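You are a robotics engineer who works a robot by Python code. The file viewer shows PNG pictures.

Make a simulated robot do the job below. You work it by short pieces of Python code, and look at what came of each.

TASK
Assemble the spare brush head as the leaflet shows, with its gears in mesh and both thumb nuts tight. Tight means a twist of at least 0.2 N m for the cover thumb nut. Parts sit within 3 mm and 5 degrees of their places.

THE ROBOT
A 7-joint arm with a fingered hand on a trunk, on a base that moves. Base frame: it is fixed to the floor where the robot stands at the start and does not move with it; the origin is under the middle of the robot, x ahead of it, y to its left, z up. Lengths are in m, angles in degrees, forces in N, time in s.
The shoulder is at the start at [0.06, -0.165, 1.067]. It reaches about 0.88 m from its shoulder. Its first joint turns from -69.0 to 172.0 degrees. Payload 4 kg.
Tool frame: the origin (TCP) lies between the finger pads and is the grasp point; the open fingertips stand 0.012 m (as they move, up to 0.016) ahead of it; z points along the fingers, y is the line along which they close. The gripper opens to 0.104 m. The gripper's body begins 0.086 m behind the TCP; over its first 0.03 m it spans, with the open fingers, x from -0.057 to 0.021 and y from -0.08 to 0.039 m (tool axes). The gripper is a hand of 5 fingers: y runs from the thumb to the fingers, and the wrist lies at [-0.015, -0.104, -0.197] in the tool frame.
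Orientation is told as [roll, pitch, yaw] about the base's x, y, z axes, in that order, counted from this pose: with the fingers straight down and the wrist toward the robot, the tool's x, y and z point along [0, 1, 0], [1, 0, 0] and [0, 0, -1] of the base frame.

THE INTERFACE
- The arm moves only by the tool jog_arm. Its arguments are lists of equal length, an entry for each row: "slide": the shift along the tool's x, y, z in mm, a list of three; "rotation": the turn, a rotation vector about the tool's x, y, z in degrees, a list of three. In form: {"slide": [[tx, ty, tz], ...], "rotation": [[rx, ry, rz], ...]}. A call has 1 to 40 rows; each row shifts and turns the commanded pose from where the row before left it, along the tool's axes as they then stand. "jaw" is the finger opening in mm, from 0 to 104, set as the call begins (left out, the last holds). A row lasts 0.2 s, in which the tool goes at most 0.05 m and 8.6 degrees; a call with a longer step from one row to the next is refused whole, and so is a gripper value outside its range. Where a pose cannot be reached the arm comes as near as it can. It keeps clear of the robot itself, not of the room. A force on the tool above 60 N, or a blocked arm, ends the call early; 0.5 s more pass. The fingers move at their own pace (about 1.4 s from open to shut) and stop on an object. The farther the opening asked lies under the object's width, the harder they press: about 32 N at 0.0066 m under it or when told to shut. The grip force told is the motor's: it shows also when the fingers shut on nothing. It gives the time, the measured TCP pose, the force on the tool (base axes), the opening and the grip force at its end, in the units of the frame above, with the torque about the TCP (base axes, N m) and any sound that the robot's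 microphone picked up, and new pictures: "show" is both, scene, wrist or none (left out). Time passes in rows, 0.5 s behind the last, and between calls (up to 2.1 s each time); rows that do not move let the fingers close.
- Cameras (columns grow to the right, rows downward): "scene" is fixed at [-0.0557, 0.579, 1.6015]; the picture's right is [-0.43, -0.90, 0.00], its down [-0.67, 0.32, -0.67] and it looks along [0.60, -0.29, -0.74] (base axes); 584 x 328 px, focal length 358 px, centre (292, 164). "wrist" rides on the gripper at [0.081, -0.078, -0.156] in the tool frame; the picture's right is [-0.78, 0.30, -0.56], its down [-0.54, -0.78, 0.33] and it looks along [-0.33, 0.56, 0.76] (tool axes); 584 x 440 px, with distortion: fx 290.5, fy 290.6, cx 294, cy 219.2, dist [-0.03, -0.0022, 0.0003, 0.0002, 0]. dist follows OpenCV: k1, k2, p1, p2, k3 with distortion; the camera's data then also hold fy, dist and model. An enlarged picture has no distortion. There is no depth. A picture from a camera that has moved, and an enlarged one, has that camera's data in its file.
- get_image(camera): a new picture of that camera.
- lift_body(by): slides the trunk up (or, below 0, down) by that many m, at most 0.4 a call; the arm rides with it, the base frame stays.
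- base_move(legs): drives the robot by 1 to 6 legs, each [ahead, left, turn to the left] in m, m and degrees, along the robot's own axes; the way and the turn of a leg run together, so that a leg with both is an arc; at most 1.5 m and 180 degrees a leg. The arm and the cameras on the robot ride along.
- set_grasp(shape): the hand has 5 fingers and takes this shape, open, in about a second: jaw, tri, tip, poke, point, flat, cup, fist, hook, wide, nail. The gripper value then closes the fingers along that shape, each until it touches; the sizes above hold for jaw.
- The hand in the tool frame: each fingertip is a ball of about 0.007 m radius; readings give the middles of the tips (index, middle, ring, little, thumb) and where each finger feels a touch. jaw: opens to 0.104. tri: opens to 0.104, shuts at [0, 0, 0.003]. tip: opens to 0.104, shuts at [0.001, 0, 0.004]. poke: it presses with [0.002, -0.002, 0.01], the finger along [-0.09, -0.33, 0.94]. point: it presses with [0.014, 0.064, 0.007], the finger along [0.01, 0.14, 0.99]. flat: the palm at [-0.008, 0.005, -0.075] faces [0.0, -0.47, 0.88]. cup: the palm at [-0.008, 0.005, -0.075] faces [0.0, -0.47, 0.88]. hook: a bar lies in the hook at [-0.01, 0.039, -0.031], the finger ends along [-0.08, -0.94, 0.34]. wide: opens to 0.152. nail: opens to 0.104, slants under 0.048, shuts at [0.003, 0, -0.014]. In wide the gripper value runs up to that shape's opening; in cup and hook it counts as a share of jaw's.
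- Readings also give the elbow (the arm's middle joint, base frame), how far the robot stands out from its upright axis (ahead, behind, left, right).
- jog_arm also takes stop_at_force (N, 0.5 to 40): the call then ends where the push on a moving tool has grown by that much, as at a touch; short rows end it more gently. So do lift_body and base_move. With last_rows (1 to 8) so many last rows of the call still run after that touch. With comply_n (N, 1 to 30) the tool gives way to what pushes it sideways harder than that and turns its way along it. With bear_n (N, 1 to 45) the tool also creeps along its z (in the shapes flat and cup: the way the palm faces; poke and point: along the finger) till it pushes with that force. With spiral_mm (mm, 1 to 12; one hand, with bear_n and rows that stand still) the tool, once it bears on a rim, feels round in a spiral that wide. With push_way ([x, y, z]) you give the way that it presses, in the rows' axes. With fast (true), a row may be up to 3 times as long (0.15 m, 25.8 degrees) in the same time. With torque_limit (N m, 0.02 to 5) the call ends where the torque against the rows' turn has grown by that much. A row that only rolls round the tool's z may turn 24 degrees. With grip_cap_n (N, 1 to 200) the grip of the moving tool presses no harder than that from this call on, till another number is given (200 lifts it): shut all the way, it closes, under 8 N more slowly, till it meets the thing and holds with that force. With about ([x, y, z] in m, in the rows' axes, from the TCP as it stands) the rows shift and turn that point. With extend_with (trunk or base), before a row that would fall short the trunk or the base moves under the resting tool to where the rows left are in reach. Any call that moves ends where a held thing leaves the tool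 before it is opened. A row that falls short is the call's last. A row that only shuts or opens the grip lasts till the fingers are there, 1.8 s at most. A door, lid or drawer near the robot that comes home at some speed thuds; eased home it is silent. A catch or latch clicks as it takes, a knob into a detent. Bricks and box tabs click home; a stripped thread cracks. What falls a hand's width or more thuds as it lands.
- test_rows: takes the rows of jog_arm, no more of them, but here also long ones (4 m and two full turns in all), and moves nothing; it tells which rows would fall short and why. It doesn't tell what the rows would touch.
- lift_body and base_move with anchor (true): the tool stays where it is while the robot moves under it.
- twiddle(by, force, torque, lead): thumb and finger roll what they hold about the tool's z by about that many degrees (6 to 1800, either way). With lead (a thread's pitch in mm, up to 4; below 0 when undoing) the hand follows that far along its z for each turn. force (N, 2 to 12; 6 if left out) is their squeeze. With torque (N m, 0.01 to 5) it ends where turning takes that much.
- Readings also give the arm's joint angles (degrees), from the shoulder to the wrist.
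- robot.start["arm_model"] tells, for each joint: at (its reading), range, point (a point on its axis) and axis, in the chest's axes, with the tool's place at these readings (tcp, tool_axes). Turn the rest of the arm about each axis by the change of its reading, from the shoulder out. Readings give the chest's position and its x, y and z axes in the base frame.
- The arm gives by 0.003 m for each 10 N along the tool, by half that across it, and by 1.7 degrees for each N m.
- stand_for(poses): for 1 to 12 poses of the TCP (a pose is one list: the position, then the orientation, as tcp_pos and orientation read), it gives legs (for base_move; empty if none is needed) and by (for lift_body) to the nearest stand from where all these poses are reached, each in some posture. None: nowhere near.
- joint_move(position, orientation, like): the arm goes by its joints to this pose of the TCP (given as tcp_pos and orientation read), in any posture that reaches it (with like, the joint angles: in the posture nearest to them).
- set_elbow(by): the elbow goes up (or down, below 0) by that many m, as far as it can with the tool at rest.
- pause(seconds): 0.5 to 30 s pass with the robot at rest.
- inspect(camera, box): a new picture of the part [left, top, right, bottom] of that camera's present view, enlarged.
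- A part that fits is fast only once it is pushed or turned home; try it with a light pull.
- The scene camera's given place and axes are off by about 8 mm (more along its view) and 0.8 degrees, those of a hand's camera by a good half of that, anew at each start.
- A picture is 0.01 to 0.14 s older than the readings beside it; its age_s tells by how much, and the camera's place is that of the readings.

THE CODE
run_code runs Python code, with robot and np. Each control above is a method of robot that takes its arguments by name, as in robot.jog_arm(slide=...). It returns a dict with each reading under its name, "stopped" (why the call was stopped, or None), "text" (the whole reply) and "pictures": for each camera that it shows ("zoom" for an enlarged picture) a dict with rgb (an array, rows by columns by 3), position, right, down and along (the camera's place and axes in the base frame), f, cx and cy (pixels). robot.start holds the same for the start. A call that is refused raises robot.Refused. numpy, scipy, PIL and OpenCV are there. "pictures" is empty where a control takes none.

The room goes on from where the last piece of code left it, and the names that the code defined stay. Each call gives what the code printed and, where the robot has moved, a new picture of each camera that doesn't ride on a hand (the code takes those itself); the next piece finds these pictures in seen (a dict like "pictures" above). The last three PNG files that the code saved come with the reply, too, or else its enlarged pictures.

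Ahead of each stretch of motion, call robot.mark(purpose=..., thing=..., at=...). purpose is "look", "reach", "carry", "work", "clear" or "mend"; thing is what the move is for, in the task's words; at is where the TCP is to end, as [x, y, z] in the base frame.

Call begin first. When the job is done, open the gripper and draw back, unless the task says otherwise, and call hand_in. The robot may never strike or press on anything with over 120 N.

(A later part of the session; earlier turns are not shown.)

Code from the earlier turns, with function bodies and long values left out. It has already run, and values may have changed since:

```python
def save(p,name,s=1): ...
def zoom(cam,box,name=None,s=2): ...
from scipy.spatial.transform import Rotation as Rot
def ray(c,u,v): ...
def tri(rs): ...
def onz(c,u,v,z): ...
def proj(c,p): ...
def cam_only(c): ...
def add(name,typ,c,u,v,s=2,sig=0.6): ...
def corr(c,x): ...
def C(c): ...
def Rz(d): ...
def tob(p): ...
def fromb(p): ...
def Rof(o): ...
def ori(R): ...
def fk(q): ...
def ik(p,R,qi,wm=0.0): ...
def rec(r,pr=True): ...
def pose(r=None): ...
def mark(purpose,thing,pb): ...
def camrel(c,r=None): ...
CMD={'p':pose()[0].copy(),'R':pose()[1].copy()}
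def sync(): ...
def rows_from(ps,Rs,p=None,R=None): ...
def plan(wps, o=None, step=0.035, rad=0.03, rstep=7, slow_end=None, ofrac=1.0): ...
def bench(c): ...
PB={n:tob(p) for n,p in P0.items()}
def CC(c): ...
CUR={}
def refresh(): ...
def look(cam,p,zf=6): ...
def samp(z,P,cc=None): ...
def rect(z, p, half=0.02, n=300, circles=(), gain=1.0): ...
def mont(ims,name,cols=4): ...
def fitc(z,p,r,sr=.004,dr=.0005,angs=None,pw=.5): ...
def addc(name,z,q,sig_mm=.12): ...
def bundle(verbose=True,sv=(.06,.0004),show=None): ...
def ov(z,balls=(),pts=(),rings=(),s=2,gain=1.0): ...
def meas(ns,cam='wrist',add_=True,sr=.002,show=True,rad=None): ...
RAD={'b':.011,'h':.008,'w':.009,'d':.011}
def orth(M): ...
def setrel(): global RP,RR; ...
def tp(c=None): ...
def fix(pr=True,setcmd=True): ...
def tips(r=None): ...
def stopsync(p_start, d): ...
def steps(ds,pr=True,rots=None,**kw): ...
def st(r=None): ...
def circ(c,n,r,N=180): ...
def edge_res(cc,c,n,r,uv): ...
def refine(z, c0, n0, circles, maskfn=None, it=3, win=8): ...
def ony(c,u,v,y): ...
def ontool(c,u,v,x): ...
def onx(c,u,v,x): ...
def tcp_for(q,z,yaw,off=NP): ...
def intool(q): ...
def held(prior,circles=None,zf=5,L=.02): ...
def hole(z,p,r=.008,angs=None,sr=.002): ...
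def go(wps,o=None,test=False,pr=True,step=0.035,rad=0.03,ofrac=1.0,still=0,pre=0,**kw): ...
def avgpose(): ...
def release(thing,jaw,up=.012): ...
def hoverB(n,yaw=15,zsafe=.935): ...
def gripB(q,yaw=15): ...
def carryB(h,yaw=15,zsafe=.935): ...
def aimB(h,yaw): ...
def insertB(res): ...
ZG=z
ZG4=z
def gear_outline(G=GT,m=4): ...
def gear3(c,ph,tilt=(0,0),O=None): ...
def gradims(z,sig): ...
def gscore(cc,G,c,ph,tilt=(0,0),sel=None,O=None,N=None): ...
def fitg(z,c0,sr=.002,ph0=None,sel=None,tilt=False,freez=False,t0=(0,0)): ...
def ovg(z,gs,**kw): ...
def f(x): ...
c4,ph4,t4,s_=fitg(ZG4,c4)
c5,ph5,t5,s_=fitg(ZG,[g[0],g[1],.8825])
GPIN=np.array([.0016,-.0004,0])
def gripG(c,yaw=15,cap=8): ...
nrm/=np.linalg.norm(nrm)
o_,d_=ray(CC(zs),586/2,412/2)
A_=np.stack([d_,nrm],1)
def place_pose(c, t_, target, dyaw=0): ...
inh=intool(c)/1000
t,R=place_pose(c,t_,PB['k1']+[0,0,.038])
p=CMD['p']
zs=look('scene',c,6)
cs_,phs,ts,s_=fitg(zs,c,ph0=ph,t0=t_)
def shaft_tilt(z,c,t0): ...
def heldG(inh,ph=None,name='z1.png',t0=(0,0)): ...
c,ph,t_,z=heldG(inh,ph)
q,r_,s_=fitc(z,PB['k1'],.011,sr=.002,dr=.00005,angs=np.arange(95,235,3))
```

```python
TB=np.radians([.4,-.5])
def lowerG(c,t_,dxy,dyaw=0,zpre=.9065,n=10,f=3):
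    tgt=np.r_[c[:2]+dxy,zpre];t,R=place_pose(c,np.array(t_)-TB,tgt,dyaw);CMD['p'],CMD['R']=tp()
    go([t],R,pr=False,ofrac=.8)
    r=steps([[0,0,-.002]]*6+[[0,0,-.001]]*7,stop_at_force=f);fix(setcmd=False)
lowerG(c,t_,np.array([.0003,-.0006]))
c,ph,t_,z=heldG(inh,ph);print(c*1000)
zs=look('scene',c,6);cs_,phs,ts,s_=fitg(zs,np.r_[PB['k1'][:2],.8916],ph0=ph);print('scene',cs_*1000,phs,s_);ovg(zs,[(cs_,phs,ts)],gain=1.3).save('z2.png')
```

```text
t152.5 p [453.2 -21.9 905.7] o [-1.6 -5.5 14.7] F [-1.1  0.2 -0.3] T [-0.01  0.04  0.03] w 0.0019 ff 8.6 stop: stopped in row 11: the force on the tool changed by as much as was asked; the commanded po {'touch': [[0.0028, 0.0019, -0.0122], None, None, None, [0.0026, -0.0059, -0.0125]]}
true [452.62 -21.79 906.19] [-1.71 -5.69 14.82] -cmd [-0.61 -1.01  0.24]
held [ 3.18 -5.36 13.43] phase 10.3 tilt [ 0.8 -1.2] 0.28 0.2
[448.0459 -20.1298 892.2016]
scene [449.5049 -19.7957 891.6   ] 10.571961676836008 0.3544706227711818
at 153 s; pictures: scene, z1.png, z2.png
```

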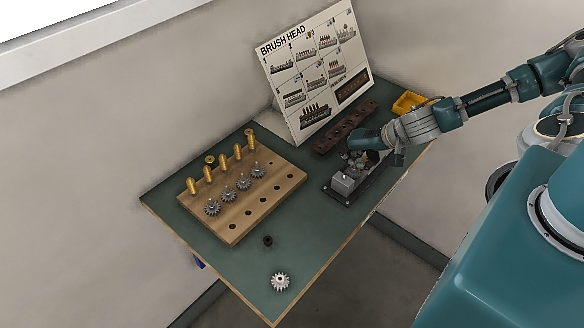

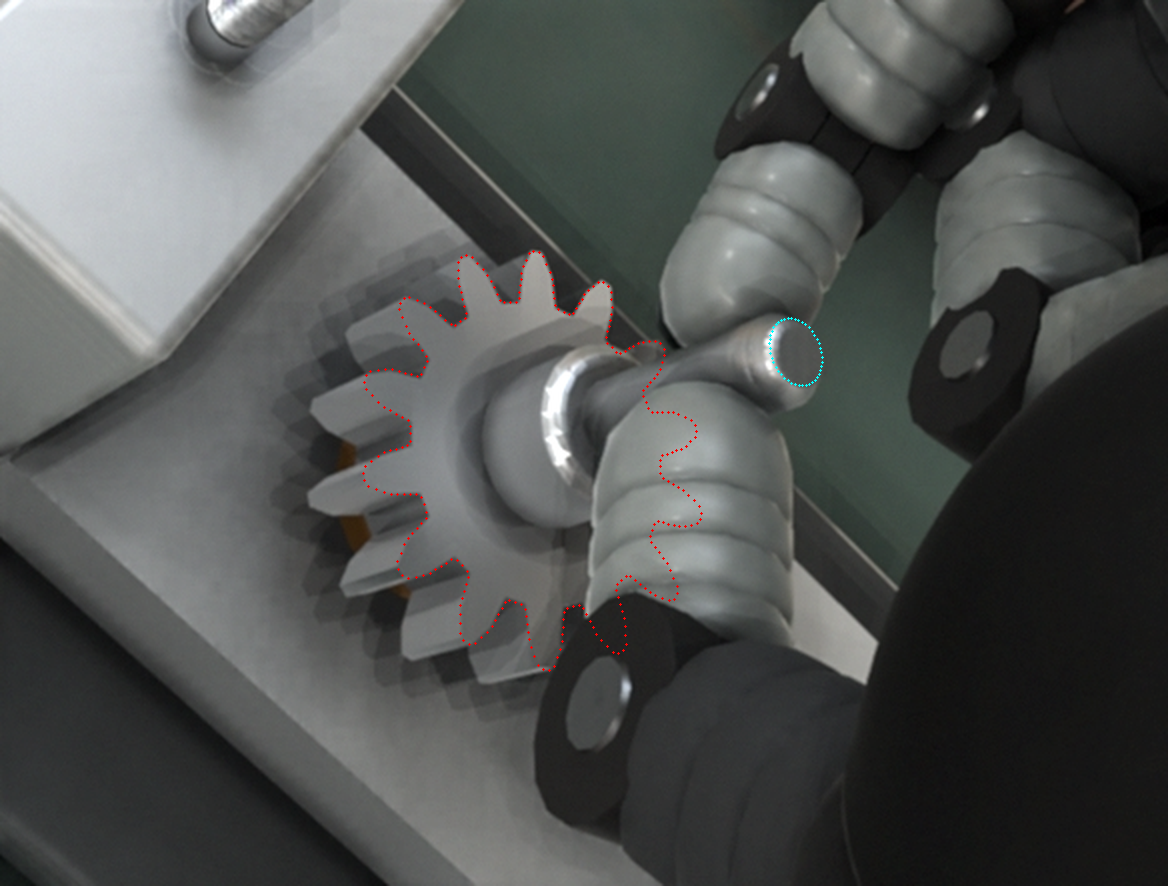

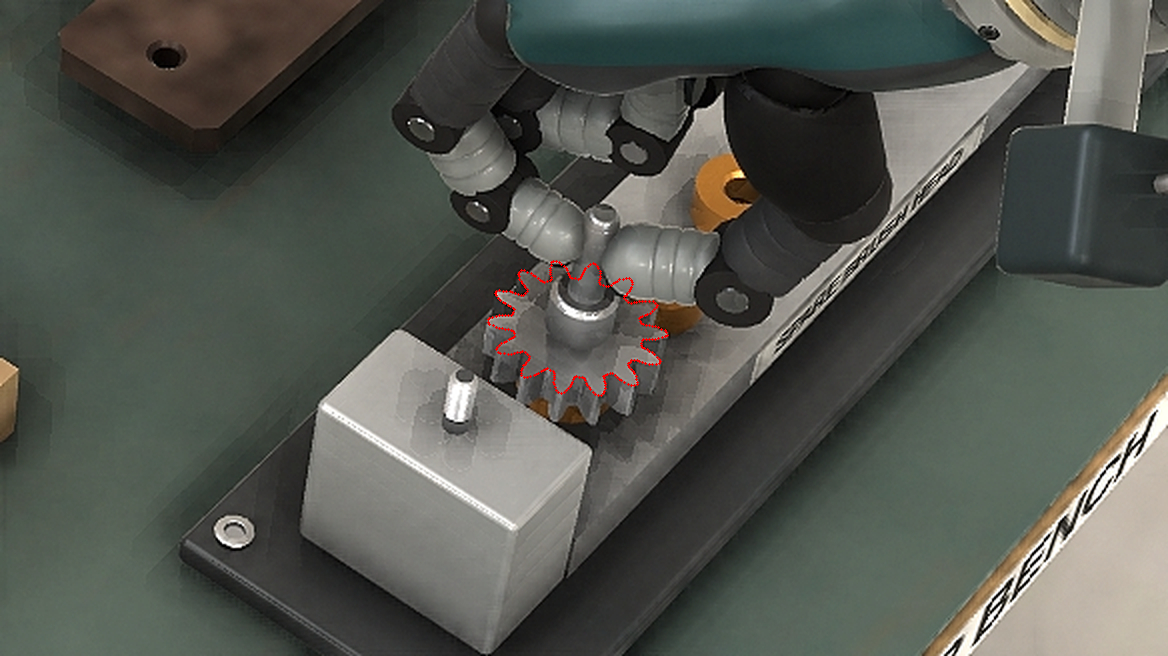

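```python
PITCH=360/14
def wrap(a):return (a+PITCH/2)%PITCH-PITCH/2
def RG(yaw):return Rz(yaw)@Rof([0,-5,0])
GPIN=np.array([.0018,-.0012,-.015])  # pinch point in the tool
def tcpG(c,z,yaw):
    v=RG(yaw)@GPIN;return np.array([c[0]-v[0],c[1]-v[1],z])
def hoverG(n,yaw):
    CMD['p'],CMD['R']=avgpose();p=CMD['p'].copy();t=tcpG(PB[n],.919,yaw)
    mark('reach','gear shaft',[t[0],t[1],.896])
    go([[p[0],p[1],.95],[t[0]-.008,t[1]-.008,.95],t],RG(yaw),rad=.02,step=.04,jaw=22,pre=2);fix(setcmd=False)
    c0=np.r_[PB[n][:2],.8825];z=look('wrist',c0,3.5);c,ph,t_,s_=fitg(z,c0,sr=.0025);print('tray gear',c*1000,round(ph,1),round(s_,2))
    return c,ph
def gripG(c,ph,yaw,cap=8):
    CMD['p'],CMD['R']=tp()
    t=tcpG(c,.896,yaw);go([t],RG(yaw),pr=False);fix(setcmd=False)
    z=look('wrist',c,3.5);c2,ph,t_,s_=fitg(z,c,sr=.002,ph0=ph);Pt,Rt=tp();d=c2-(Pt+Rt@GPIN);d[2]=0;print('off',d*1000,round(s_,2))
    if np.linalg.norm(d)<.0005:d=d*0
    r=steps([d,[0,0,0],[0,0,0],[0,0,0]],jaw=0,grip_cap_n=cap);fix(setcmd=False,pr=False)
    z=look('wrist',c,3.5);c2,ph,t_,s_=fitg(z,c2,sr=.001,ph0=ph);e=intool(c2);print('gripped',e,round(ph,1),round(s_,2))
    return e/1000,ph
def seatedG(i,cam='scene',ph0=None):
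    c0=np.r_[PB['k%d'%i][:2],.8916];z=look(cam,c0,6 if cam=='scene' else 3.5);c,ph,t_,s_=fitg(z,c0,sr=.001,ph0=ph0);print('gear',i,cam,np.round((c-c0)*1000,2),'phase',round(ph,1),round(s_,2));return c,ph,z
def carryG(i,inh,ph,phA):
    k=PB['k%d'%i];mark('carry','gear shaft',[k[0]+.003,k[1],.905])
    r=steps([[0,0,d] for d in(.002,.005,.008,.007)],pr=False);fix(setcmd=False,pr=False)
    c,ph,t_,z=heldG(inh,ph);inh=intool(c)/1000
    if np.degrees(np.linalg.norm(t_))>8:print('CHECK');return
    dy=wrap(PITCH/2-phA-ph);t,R=place_pose(c,t_-TB,k+[0,0,.036],dy);CMD['p'],CMD['R']=tp();p=CMD['p'].copy()
    go([[p[0]-.005,p[1]-.005,.955],[t[0]+.06,t[1]-.005,.955],[t[0]+.008,t[1],.95],t],R,rad=.025,step=.035,ofrac=.8);fix(setcmd=False)
    return aimG(i,inh,ph+dy)
def aimG(i,inh,ph):
    k=PB['k%d'%i];c,ph,t_,z=heldG(inh,ph)
    zs=look('scene',c,6);cs_,phs,ts,s_=fitg(zs,c,ph0=ph,t0=t_-TB);ovg(zs,[(cs_,phs,ts)],rings=[(k,.011)],gain=1.3).save('z2.png')
    cA,phA,zA=seatedG(i-1,'wrist');kw=k+(cA-np.r_[PB['k%d'%(i-1)][:2],cA[2]])
    end=-.024*(t_-TB);dw=kw[:2]-c[:2];ds=k[:2]-cs_[:2];dy=wrap(PITCH/2-phA-ph)
    print('wrist d',dw*1000,'scene d',ds*1000,round(s_,2),'dyaw',round(dy,1))
    return c,t_,(dw+ds)/2,dy,inh,ph
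c,ph=hoverG('g4top',25)
cA,phA,zA=seatedG(1)
inh,ph=gripG(c,ph,25);res=carryG(2,inh,ph,phA)
```

```text
t156.5 p [647.1 145.7 918.7] o [ 0.3 -4.7 25.2] F [-0.5 -0.6 -0.9] T [-0.   -0.01 -0.01] w 0.0226 ff 0.0 stop:  {}
true [646.38 147.52 918.5 ] [ 0.24 -4.77 25.19] -cmd [ 0.14  1.67 -0.5 ]
tray gear [642.5144 148.3185 882.5   ] 12.8 0.39
gear 1 scene [0.27 0.64 0.  ] phase 10.5 0.51
true [646.35 145.65 896.5 ] [-0.04 -5.4  25.18] -cmd [ 0.81 -2.1   0.5 ]
off [-0.1207  0.065   0.    ] 0.26
t160.3 p [644.  145.  896.2] o [-0.1 -5.4 25.2] F [1.3 1.1 0.1] T [ 0.01 -0.02  0.01] w 0.0033 ff 8.1 stop:  {'mean force': [0.52, 0.0, 0.13], 'touch': [[0.0027, 0.0007, -0.0121], None, None, None, [0.0032, -0.0057, -0.0155]]}
gripped [ 1.86 -4.37 13.9 ] 12.3 0.27
held [ 2.21 -5.06 13.83] phase 12.5 tilt [ 0.5 -0.5] 0.26 0.22
t164.8 p [453.2 -55.1 932.2] o [-0.1 -5.4 14.8] F [-0.8  0.  -0.4] T [-0.01  0.02  0.04] w 0.0028 ff 8.3 stop:  {'touch': [[0.0034, 0.0012, -0.0126], None, None, None, [0.0035, -0.0056, -0.0138]]}
true [453.1  -53.95 932.26] [-0.09 -5.39 14.71] -cmd [0.41 2.24 1.45]
held [ 2.38 -5.18 13.82] phase 3.4 tilt [ 0.5 -1. ] 0.28 0.22
gear 1 wrist [ 0.52 -0.03  0.  ] phase 10.4 0.52
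wrist d [ 0.2946 -2.4372] scene d [-0.2719 -2.8228] 0.43 dyaw -0.9
at 165 s; pictures: scene, z1.png, z2.png
```

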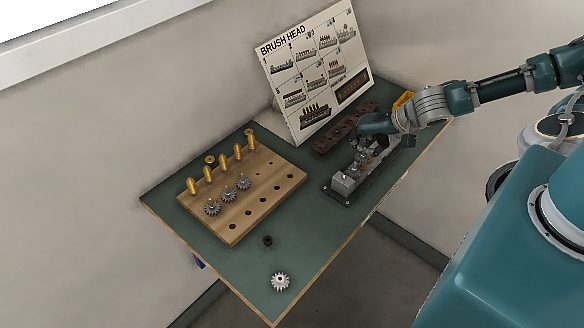

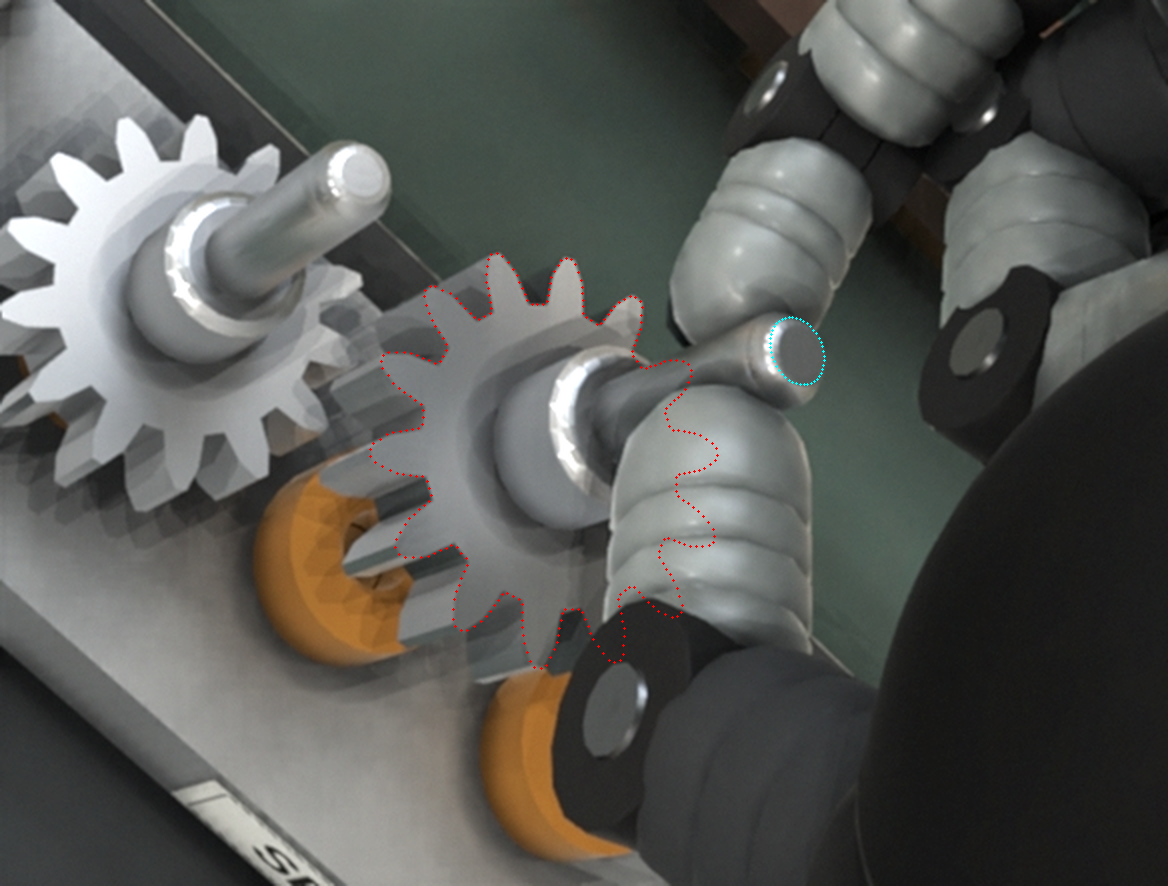

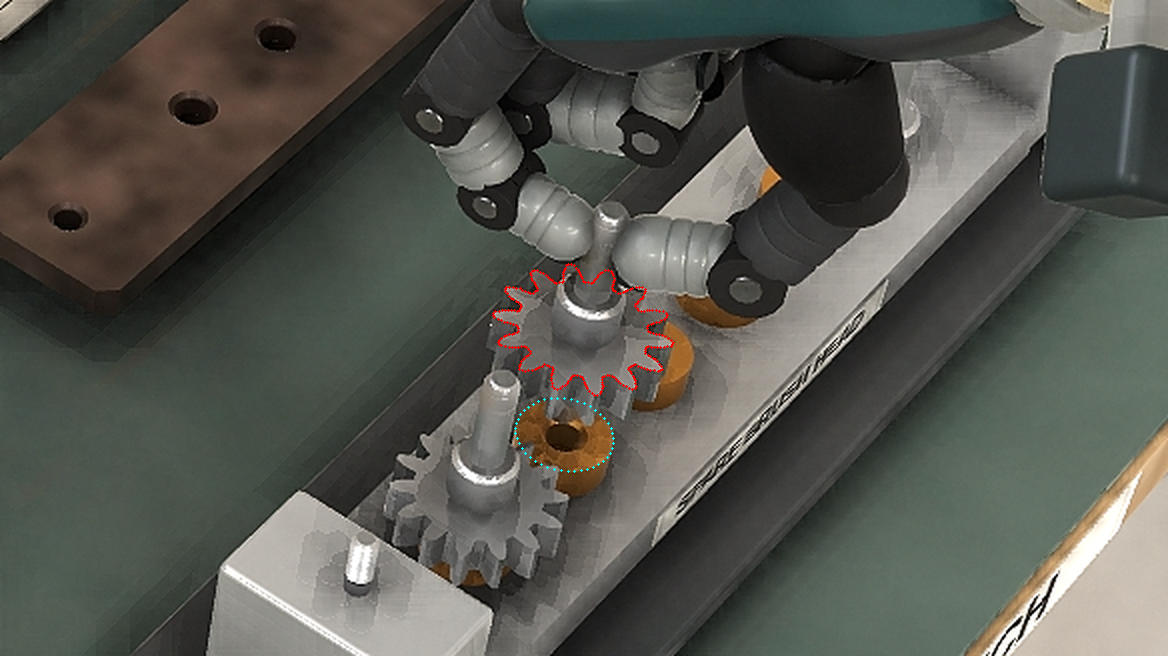

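```python
SB=np.array([.00025,.0006])
def downG(i,res,f=3):
    c,t_,d,dy,inh,ph=res;d=d+SB/2
    tgt=np.r_[c[:2]+d,.9075];t,R=place_pose(c,np.array(t_)-TB,tgt,dy);CMD['p'],CMD['R']=tp()
    go([t],R,pr=False,ofrac=.8);fix(setcmd=False,pr=False)
    c,t_,d,dy,inh,ph=aimG(i,inh,ph+dy);d=d+SB/2
    if np.linalg.norm(d)<.0004:d=d*0
    if abs(dy)<.5:dy=0
    t,R=place_pose(c,(0,0),np.r_[c[:2]+d,c[2]-.002],dy);CMD['p'],CMD['R']=tp()
    ps=[t]+[t-[0,0,h] for h in np.cumsum([.0015]*4+[.002]*3+[.001]*6)];sl,ro=rows_from(ps,[R]*len(ps))
    r=rec(robot.jog_arm(slide=sl,rotation=ro,stop_at_force=f));fix(setcmd=False);CMD['p'],CMD['R']=avgpose()
    c,ph,t_,z=heldG(inh,None);print('gear top',c*1000);return c[2]<.8935
ok=downG(2,res);print(ok)
zs=look('scene',PB['k2']+[0,0,.015],6);ov(zs,gain=1.3).save('z2.png')
```

```text
held [ 2.55 -5.2  13.81] phase 2.6 tilt [ 0.7 -0.5] 0.28 0.19
gear 1 wrist [ 0.26 -0.06  0.  ] phase 10.4 0.48
wrist d [0.7462 0.0136] scene d [ 0.28  -0.471] 0.38 dyaw -0.1
t168.6 p [453.6 -57.9 905.8] o [-0.7 -5.1 14.1] F [ 0.1 -0.2 -0.8] T [-0.01 -0.01  0.  ] w 0.0029 ff 8.0 stop: stopped in row 13: the force on the tool changed by as much as was asked; the commanded po {'touch': [[0.0029, 0.0008, -0.0121], None, None, None, [0.0031, -0.0057, -0.0149]]}
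true [452.98 -57.88 906.19] [-0.81 -5.2  14.16] -cmd [  0.52  -1.44 -14.44]
held [ 3.14 -5.1  13.81] phase 3.0 tilt [ 1.1 -2.5] 0.27 0.21
gear top [448.5568 -55.9632 891.9244]
True
at 169 s; pictures: scene, z1.png, z2.png
```

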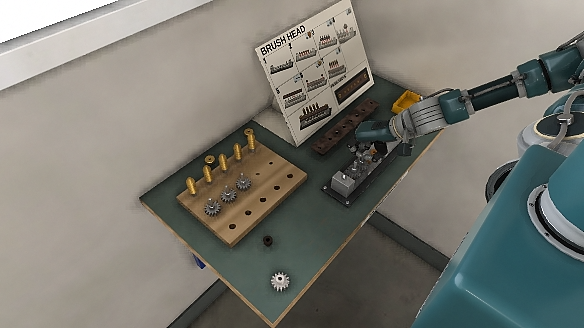

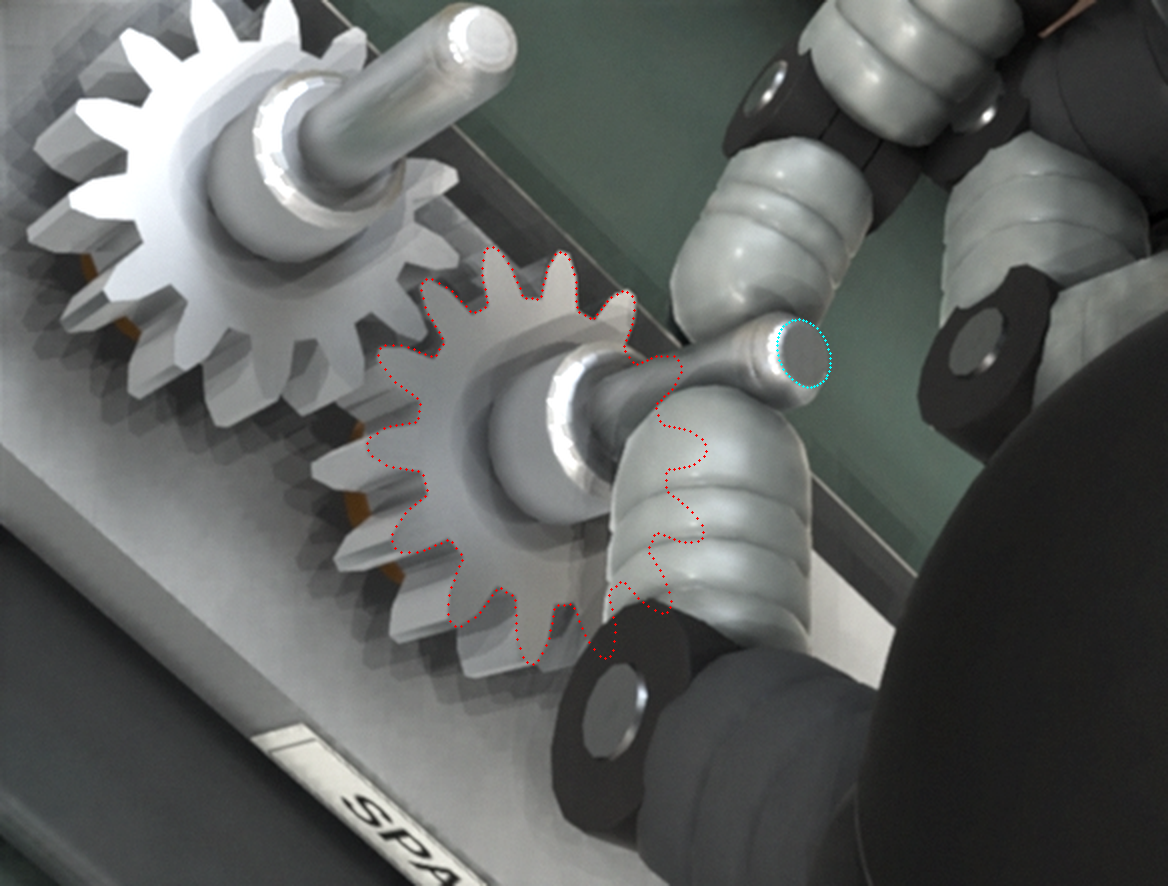

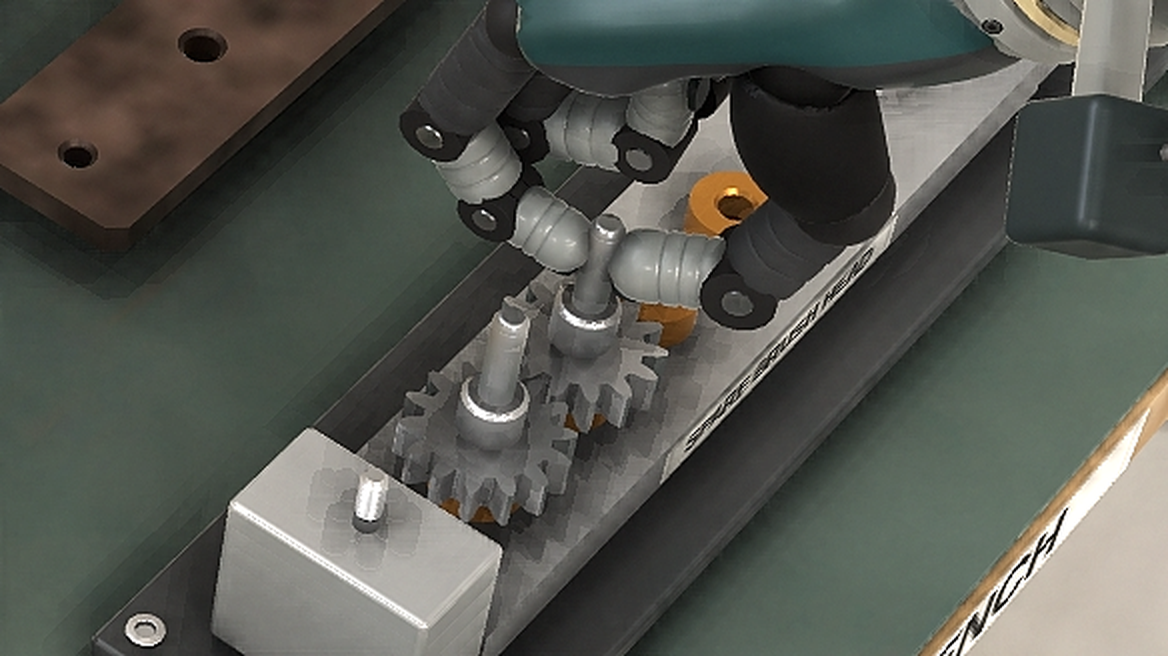

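```python
c,ph=hoverG('g3top',18)
cA,phA,zA=seatedG(2);seatedG(1)
inh,ph=gripG(c,ph,18);res=carryG(3,inh,ph,phA)
if res and np.linalg.norm(res[2])<.004:
    ok=downG(3,res);print(ok)
zs=look('scene',PB['k3']+[0,0,.015],6);ov(zs,gain=1.3).save('z2.png')
```

```text
t173.2 p [647.5 197.  919.3] o [ 0.2 -5.  17.9] F [ 0.5 -0.2 -0.3] T [-0.01  0.01  0.03] w 0.0223 ff 0.1 stop:  {}
true [645.79 196.81 919.99] [ 0.09 -5.13 17.77] -cmd [-0.42 -0.57  0.99]
tray gear [640.5877 198.8541 882.5   ] 12.7 0.42
gear 2 scene [0.38 0.39 0.  ] phase 2.3 0.37
gear 1 scene [0.27 0.65 0.  ] phase 10.4 0.51
true [644.98 198.28 895.61] [ 0.17 -5.09 17.74] -cmd [ 1.45  0.37 -0.39]
off [ 1.1777 -1.0108  0.    ] 0.25
t175.4 p [646.5 196.4 896. ] o [ 0.1 -5.  17.7] F [ 0.7 -0.1 -0.1] T [ 0.   -0.02 -0.02] w 0.0036 ff 7.7 stop:  {'mean force': [0.04, -0.14, 0.1], 'touch': [[0.0027, 0.0025, -0.0144], None, None, None, [0.0035, -0.0062, -0.0152]]}
gripped [ 2.4  -4.55 12.07] 12.9 0.26
held [ 3.1  -5.   12.03] phase 10.0 tilt [ 1.  -1.3] 0.27 0.22
t181.2 p [456.2 -92.1 928.6] o [-0.8 -5.1 18.9] F [ 0.   1.1 -1.4] T [0.03 0.01 0.01] w 0.0026 ff 7.9 stop:  {'touch': [[0.003, 0.0027, -0.0131], None, None, None, [0.0042, -0.0059, -0.0149]]}
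true [453.93 -92.04 929.32] [-0.86 -5.05 18.68] -cmd [ 0.2  -1.18  0.29]
held [ 3.27 -5.05 12.02] phase 10.0 tilt [ 0.9 -0.4] 0.27 0.23
gear 2 wrist [-0.77 -1.4   0.  ] phase 2.3 0.51
wrist d [-0.7795 -0.3009] scene d [-1.3124 -0.7763] 0.41 dyaw 0.6
held [ 2.3  -4.28 12.12] phase 10.3 tilt [-0.8  0.4] 0.26 0.23
gear 2 wrist [ 0.13 -1.57  0.  ] phase 2.3 0.49
wrist d [-1.1058 -0.5034] scene d [-1.7682 -1.241 ] 0.33 dyaw 0.2
t184.0 p [454.1 -90.9 914. ] o [-0.9 -5.8 19.4] F [-0.2  0.1  1.7] T [ 0.04 -0.03  0.02] w 0.003 ff 7.7 stop: stopped in row 7: the force on the tool changed by as much as was asked; the commanded pos {'touch': [[0.0053, 0.0012, -0.0117], None, None, None, [0.0047, -0.0059, -0.0147]]}
true [452.89 -92.23 915.21] [-0.92 -5.87 19.35] -cmd [-1.03 -0.9  -7.17]
held [ 6.6  -6.61 11.81] phase 10.2 tilt [ 8.2 -3.6] 0.12 0.16
gear top [445.7143 -87.955  902.6878]
False
at 184 s; pictures: scene, z1.png, z2.png
```

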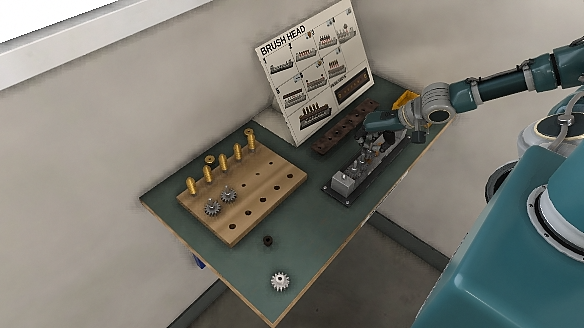

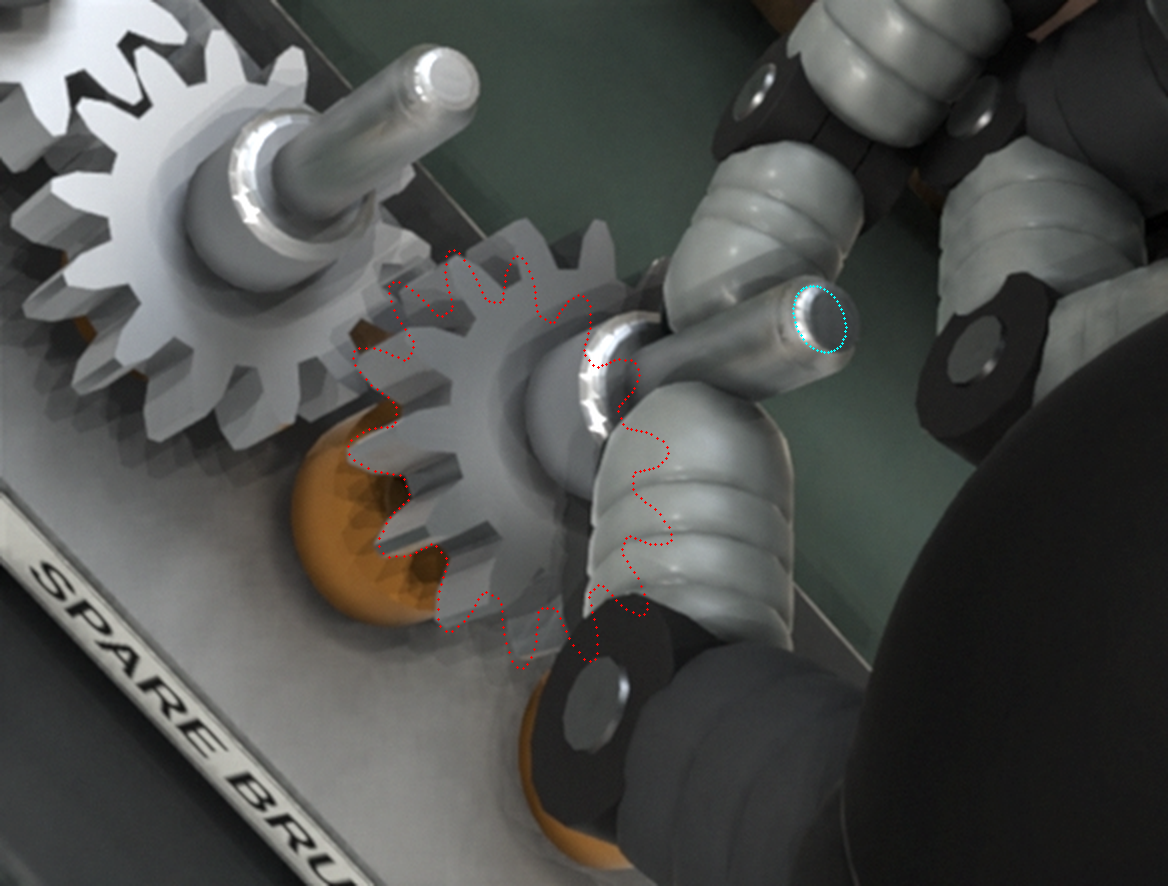

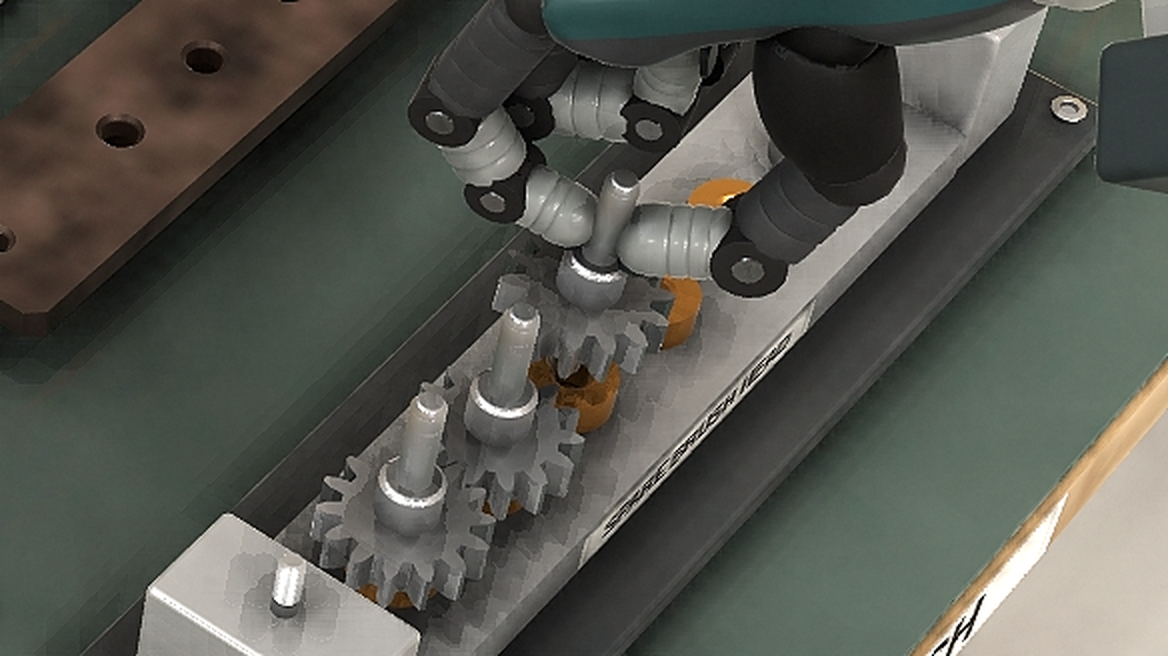

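```python
Pt,Rt=tp();best=None
z=look('wrist',[.449,-.09,.905],4)
for zz in(.907,.909,.911):
    c,ph,t_,s_=fitg(z,[.449,-.0915,zz],sr=.003)
    for k in range(2):
        t_,q,s2=shaft_tilt(z,c,t_);c,ph,t_,s_=fitg(z,c,sr=0,ph0=ph,t0=t_)
    cs_,phs,ts,s3=fitg(zs,c,ph0=ph,t0=t_-TB);print(c*1000,round(ph,1),np.degrees(t_),round(s_,3),'scene',cs_*1000,round(s3,2))
cA,phA,zA=seatedG(2,'wrist');seatedG(2)
ovg(z,[(c,ph,t_)],rings=[(q,.0028),(PB['k3']+cA-np.r_[PB['k2'][:2],cA[2]],.011)],gain=1.5).save('z1.png')
ov(zs,rings=[(PB['k3'],.011),(PB['k3'],.0052)],gain=1.6,s=6).crop((1252,450,2252,1350)).save('z2.png')
zl=look('scene',[.66,-.2,1.0],6)
zl=zoom('scene',[312,25,345,55],'z3.png')
```

```text
[450.4497 -90.2034 907.    ] 9.9 [-1.8733  0.7463] 0.16 scene [450.9345 -90.1116 907.    ] 0.23
[449.1407 -89.6754 909.    ] 9.9 [-2.7715  1.2433] 0.196 scene [450.1159 -88.2476 909.    ] 0.23
[447.8526 -89.1556 911.    ] 10.2 [-3.4948  1.7505] 0.184 scene [449.3316 -86.4611 911.    ] 0.23
gear 2 wrist [-0.55 -1.15  0.  ] phase 2.3 0.49
gear 2 scene [0.37 0.44 0.  ] phase 2.5 0.27
at 184 s; pictures: z1.png, z2.png, z3.png
```

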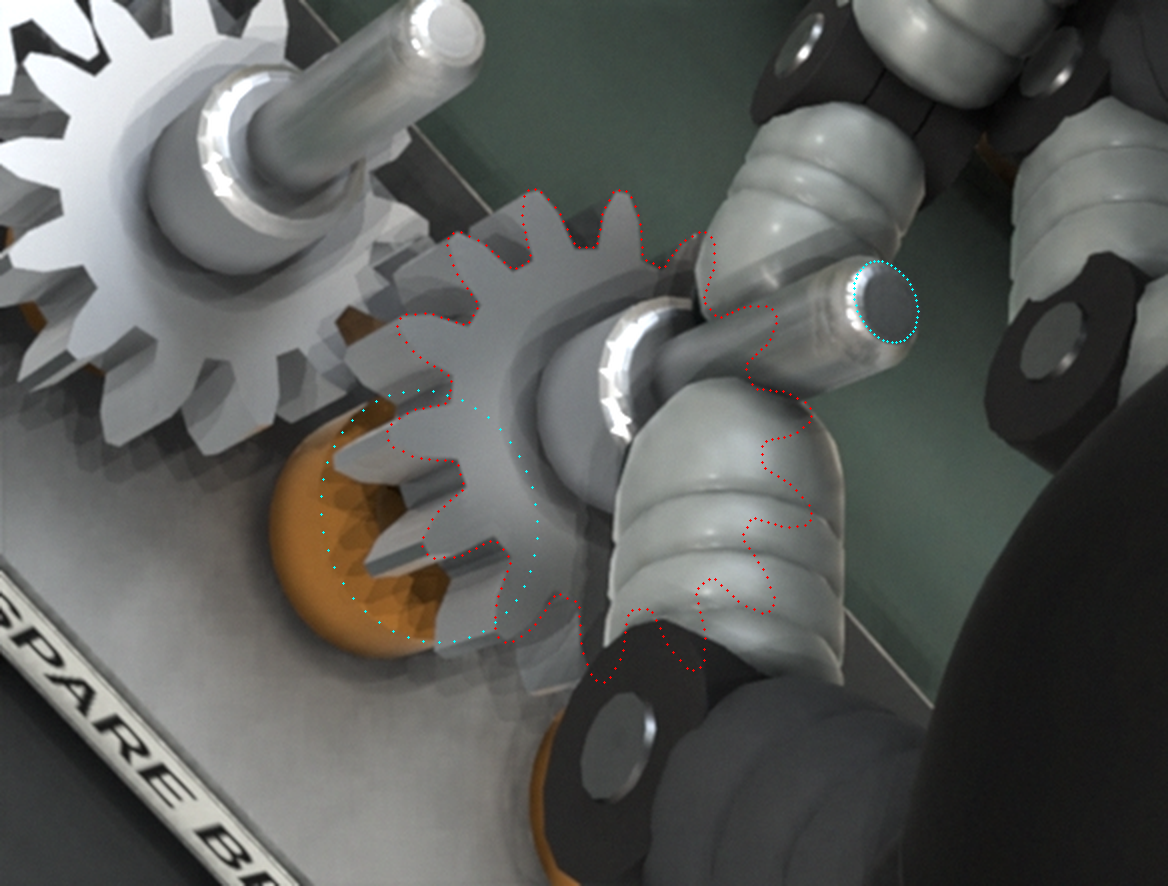

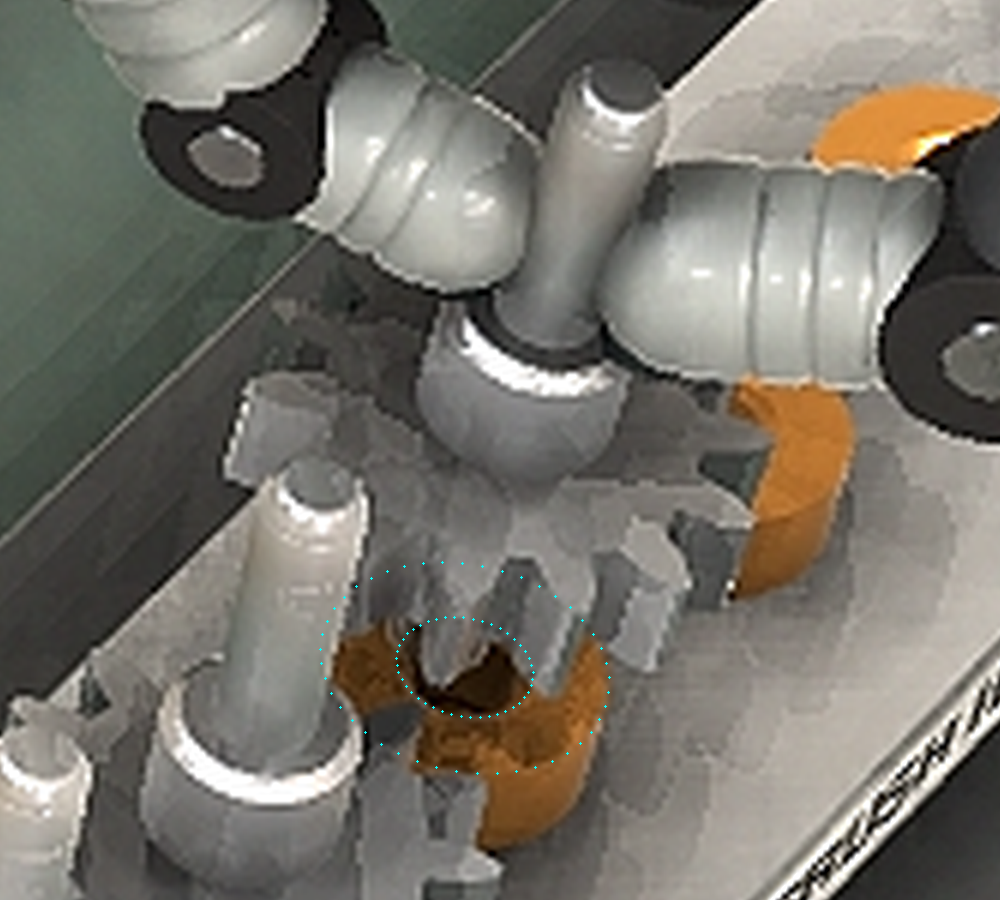

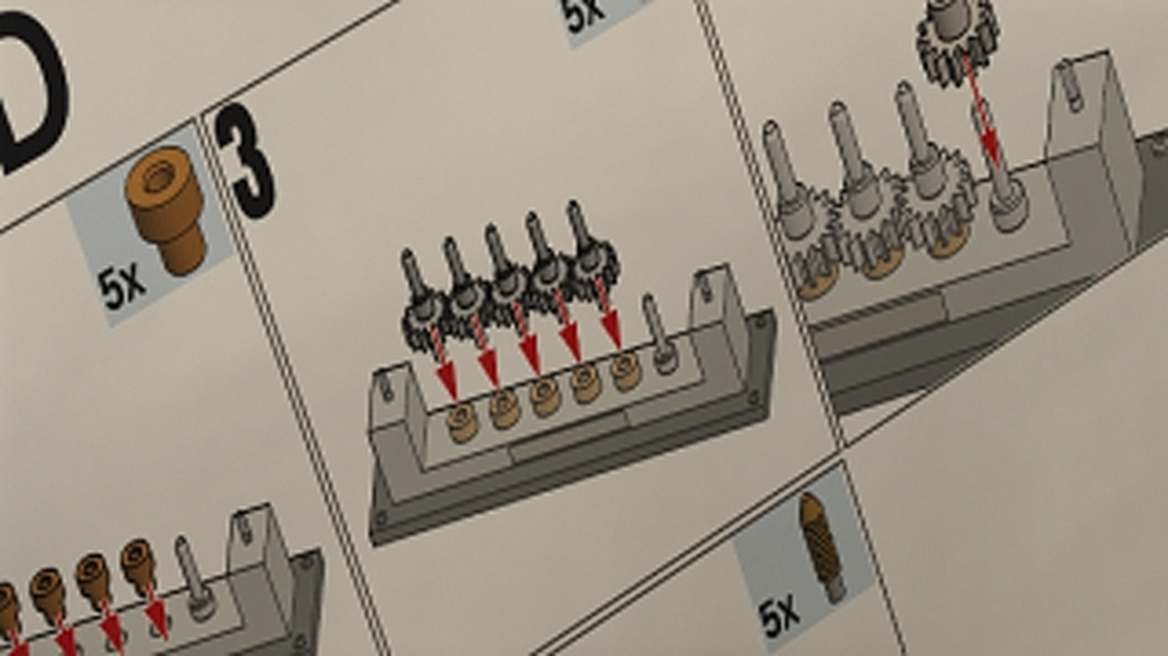

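```python
ZG_=.8911;LS=.0285
def seatedG(i,cam='scene',ph0=None):
    c0=np.r_[PB['k%d'%i][:2],ZG_];z=look(cam,c0,6 if cam=='scene' else 3.5);c,ph,t_,s_=fitg(z,c0,sr=.001 if cam=='scene' else .002,ph0=ph0);print('gear',i,cam,np.round((c-c0)*1000,2),'phase',round(ph,1),round(s_,2));return c,ph,z
GS={}
def aimG(i,inh,ph,k=None):
    k=PB['k%d'%i] if k is None else k
    c,ph,t_,z=heldG(inh,ph);cA,phA,zA=seatedG(i-1,'wrist')
    if i-1 not in GS:GS[i-1]=seatedG(i-1,ph0=phA)[0]
    sh=GS[i-1]-cA
    zs=look('scene',c,6);cs_,phs,ts,s_=fitg(zs,c+sh,ph0=ph,t0=t_-TB);ovg(zs,[(cs_,phs,ts)],rings=[(k,.011)],gain=1.3).save('z2.png')
    ow=CC(z)['position'];dw=(c-ow)/np.linalg.norm(c-ow);os_=CC(zs)['position'];ds=(cs_-os_)/np.linalg.norm(cs_-os_)
    P,e=tri([(ow+sh,dw),(os_,ds)]);dz=P[2]-c[2]
    dz=dz*.8;cw=c+dw*dz/dw[2];P=(cw+sh+cs_+ds*dz/ds[2])/2
    end=P[:2]-LS*(t_-TB);dy=wrap(PITCH/2-phA-ph)
    print('stereo',np.round(P*1000,2),e,'dz',round(dz*1000,2),'end off',np.round((end-k[:2])*1000,2),'dyaw',round(dy,1),round(s_,2))
    return dict(c=cw,t=t_,d=k[:2]-P[:2],dy=dy,inh=intool(cw)/1000,ph=ph,P=P)
mark('mend','gear shaft',[.453,-.091,.899])
CMD['p'],CMD['R']=avgpose();inh=intool(np.array([.4491,-.0897,.909]))/1000
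steps([[0,0,.002],[0,0,.003]]);fix(setcmd=False)
res=aimG(3,inh,10)
```

```text
t184.9 p [452.4 -93.1 920.2] o [-0.9 -5.7 19.3] F [-0.1  0.4 -1. ] T [-0.01 -0.04  0.02] w 0.0022 ff 7.9 stop:  {'touch': [[0.0053, 0.0016, -0.0129], None, None, None, [0.0046, -0.0058, -0.014]]}
true [451.4  -93.33 920.31] [-0.97 -5.7  19.35] -cmd [-2.09 -1.75  0.7 ]
held [ 4.16 -3.73  5.8 ] phase 13.0 tilt [-2.5  1.5] 0.22 0.24
gear 2 wrist [ 0.22 -0.9   0.  ] phase 2.4 0.52
gear 2 scene [ 0.57 -0.03  0.  ] phase 2.3 0.3
stereo [448.12 -89.9  913.23] [np.float64(0.0), np.float64(0.0)] dz -0.87 end off [ 0.39 -1.61] dyaw -2.6 0.27
at 185 s; pictures: scene, z1.png, z2.png
```

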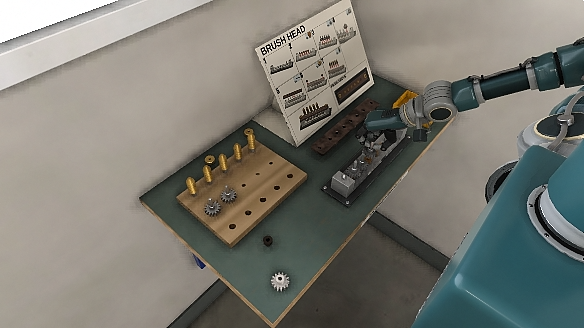

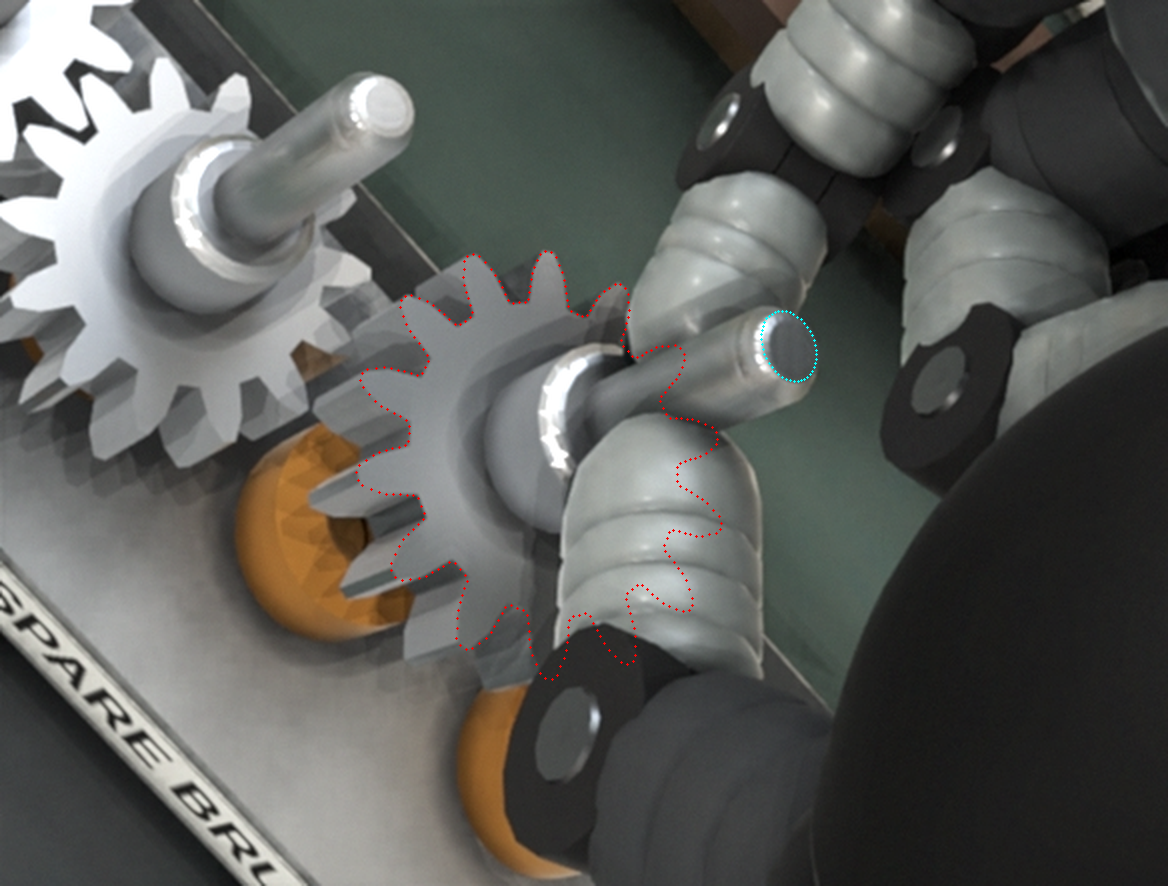

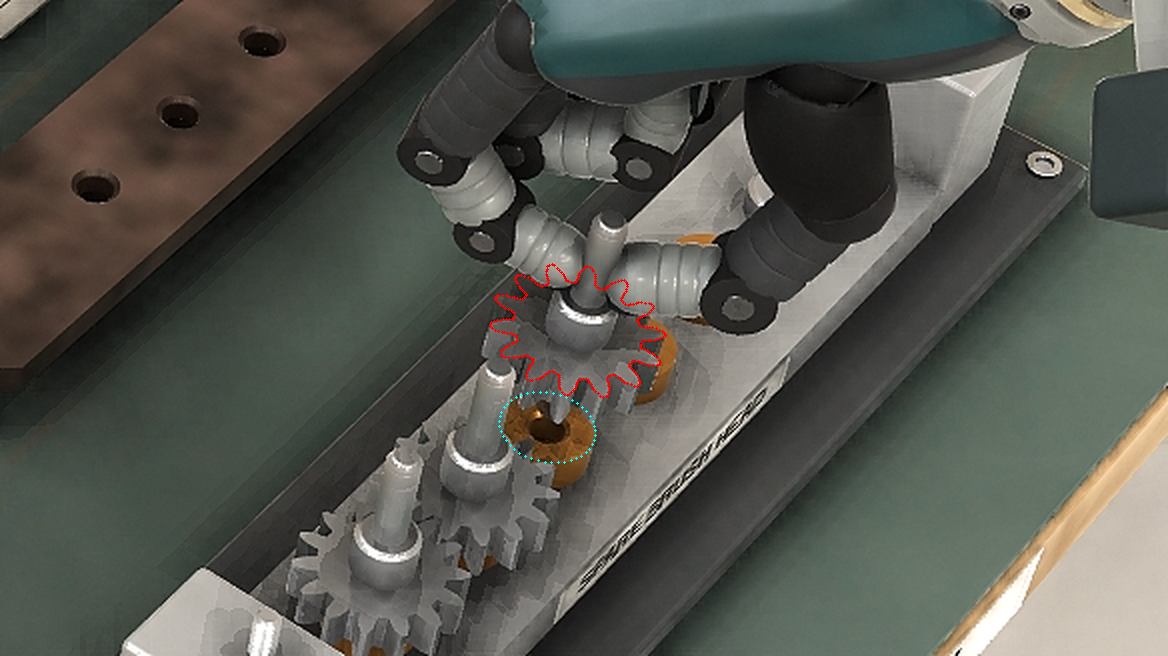

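```python
def alignG(res,ztop=.9112):
    c=res['c'];tgt=np.r_[c[:2]+res['d'],c[2]+ztop-res['P'][2]];t,R=place_pose(c,res['t']-TB,tgt,res['dy']);CMD['p'],CMD['R']=tp()
    go([t],R,pr=False,ofrac=.8);fix(setcmd=False,pr=False)
def sinkG(res,f=2.5):
    c=res['c'];d=res['d']+.6*LS*(res['t']-TB);dy=res['dy']
    if np.linalg.norm(d)<.0004:d=d*0
    if abs(dy)<.5:dy=0
    t,R=place_pose(c,(0,0),np.r_[c[:2]+d,c[2]-.0005],dy);CMD['p'],CMD['R']=tp()
    h=res['P'][2]-.0005-ZG_;hs=list(np.cumsum([.0015]*7+[.002]*3));hs+=list(np.arange(hs[-1]+.001,h+.0036,.001))
    ps=[t]+[t-[0,0,x] for x in hs];sl,ro=rows_from(ps,[R]*len(ps))
    r=rec(robot.jog_arm(slide=sl,rotation=ro,stop_at_force=f));fix(setcmd=False);CMD['p'],CMD['R']=avgpose()
    c,ph,t_,z=heldG(res['inh'],None);print('gear top',c*1000);return c[2]<.8935 and np.degrees(np.linalg.norm(t_))<4
alignG(res);res=aimG(3,res['inh'],res['ph']+res['dy'])
if np.linalg.norm(res['d'])<.0015 and abs(res['dy'])<2.5: ok=sinkG(res);print(ok)
zs=look('scene',PB['k3']+[0,0,.015],6);ov(zs,gain=1.3).save('z2.png')
```

```text
held [ 3.63 -3.26  6.72] phase 10.8 tilt [ 0.3 -0.1] 0.21 0.2
gear 2 wrist [ 0.79 -1.07  0.  ] phase 2.4 0.48
stereo [450.88 -88.72 910.5 ] [np.float64(0.0), np.float64(0.0)] dz -0.49 end off [1.78 0.38] dyaw -0.3 0.24
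at 186 s; pictures: scene, z1.png, z2.png
```

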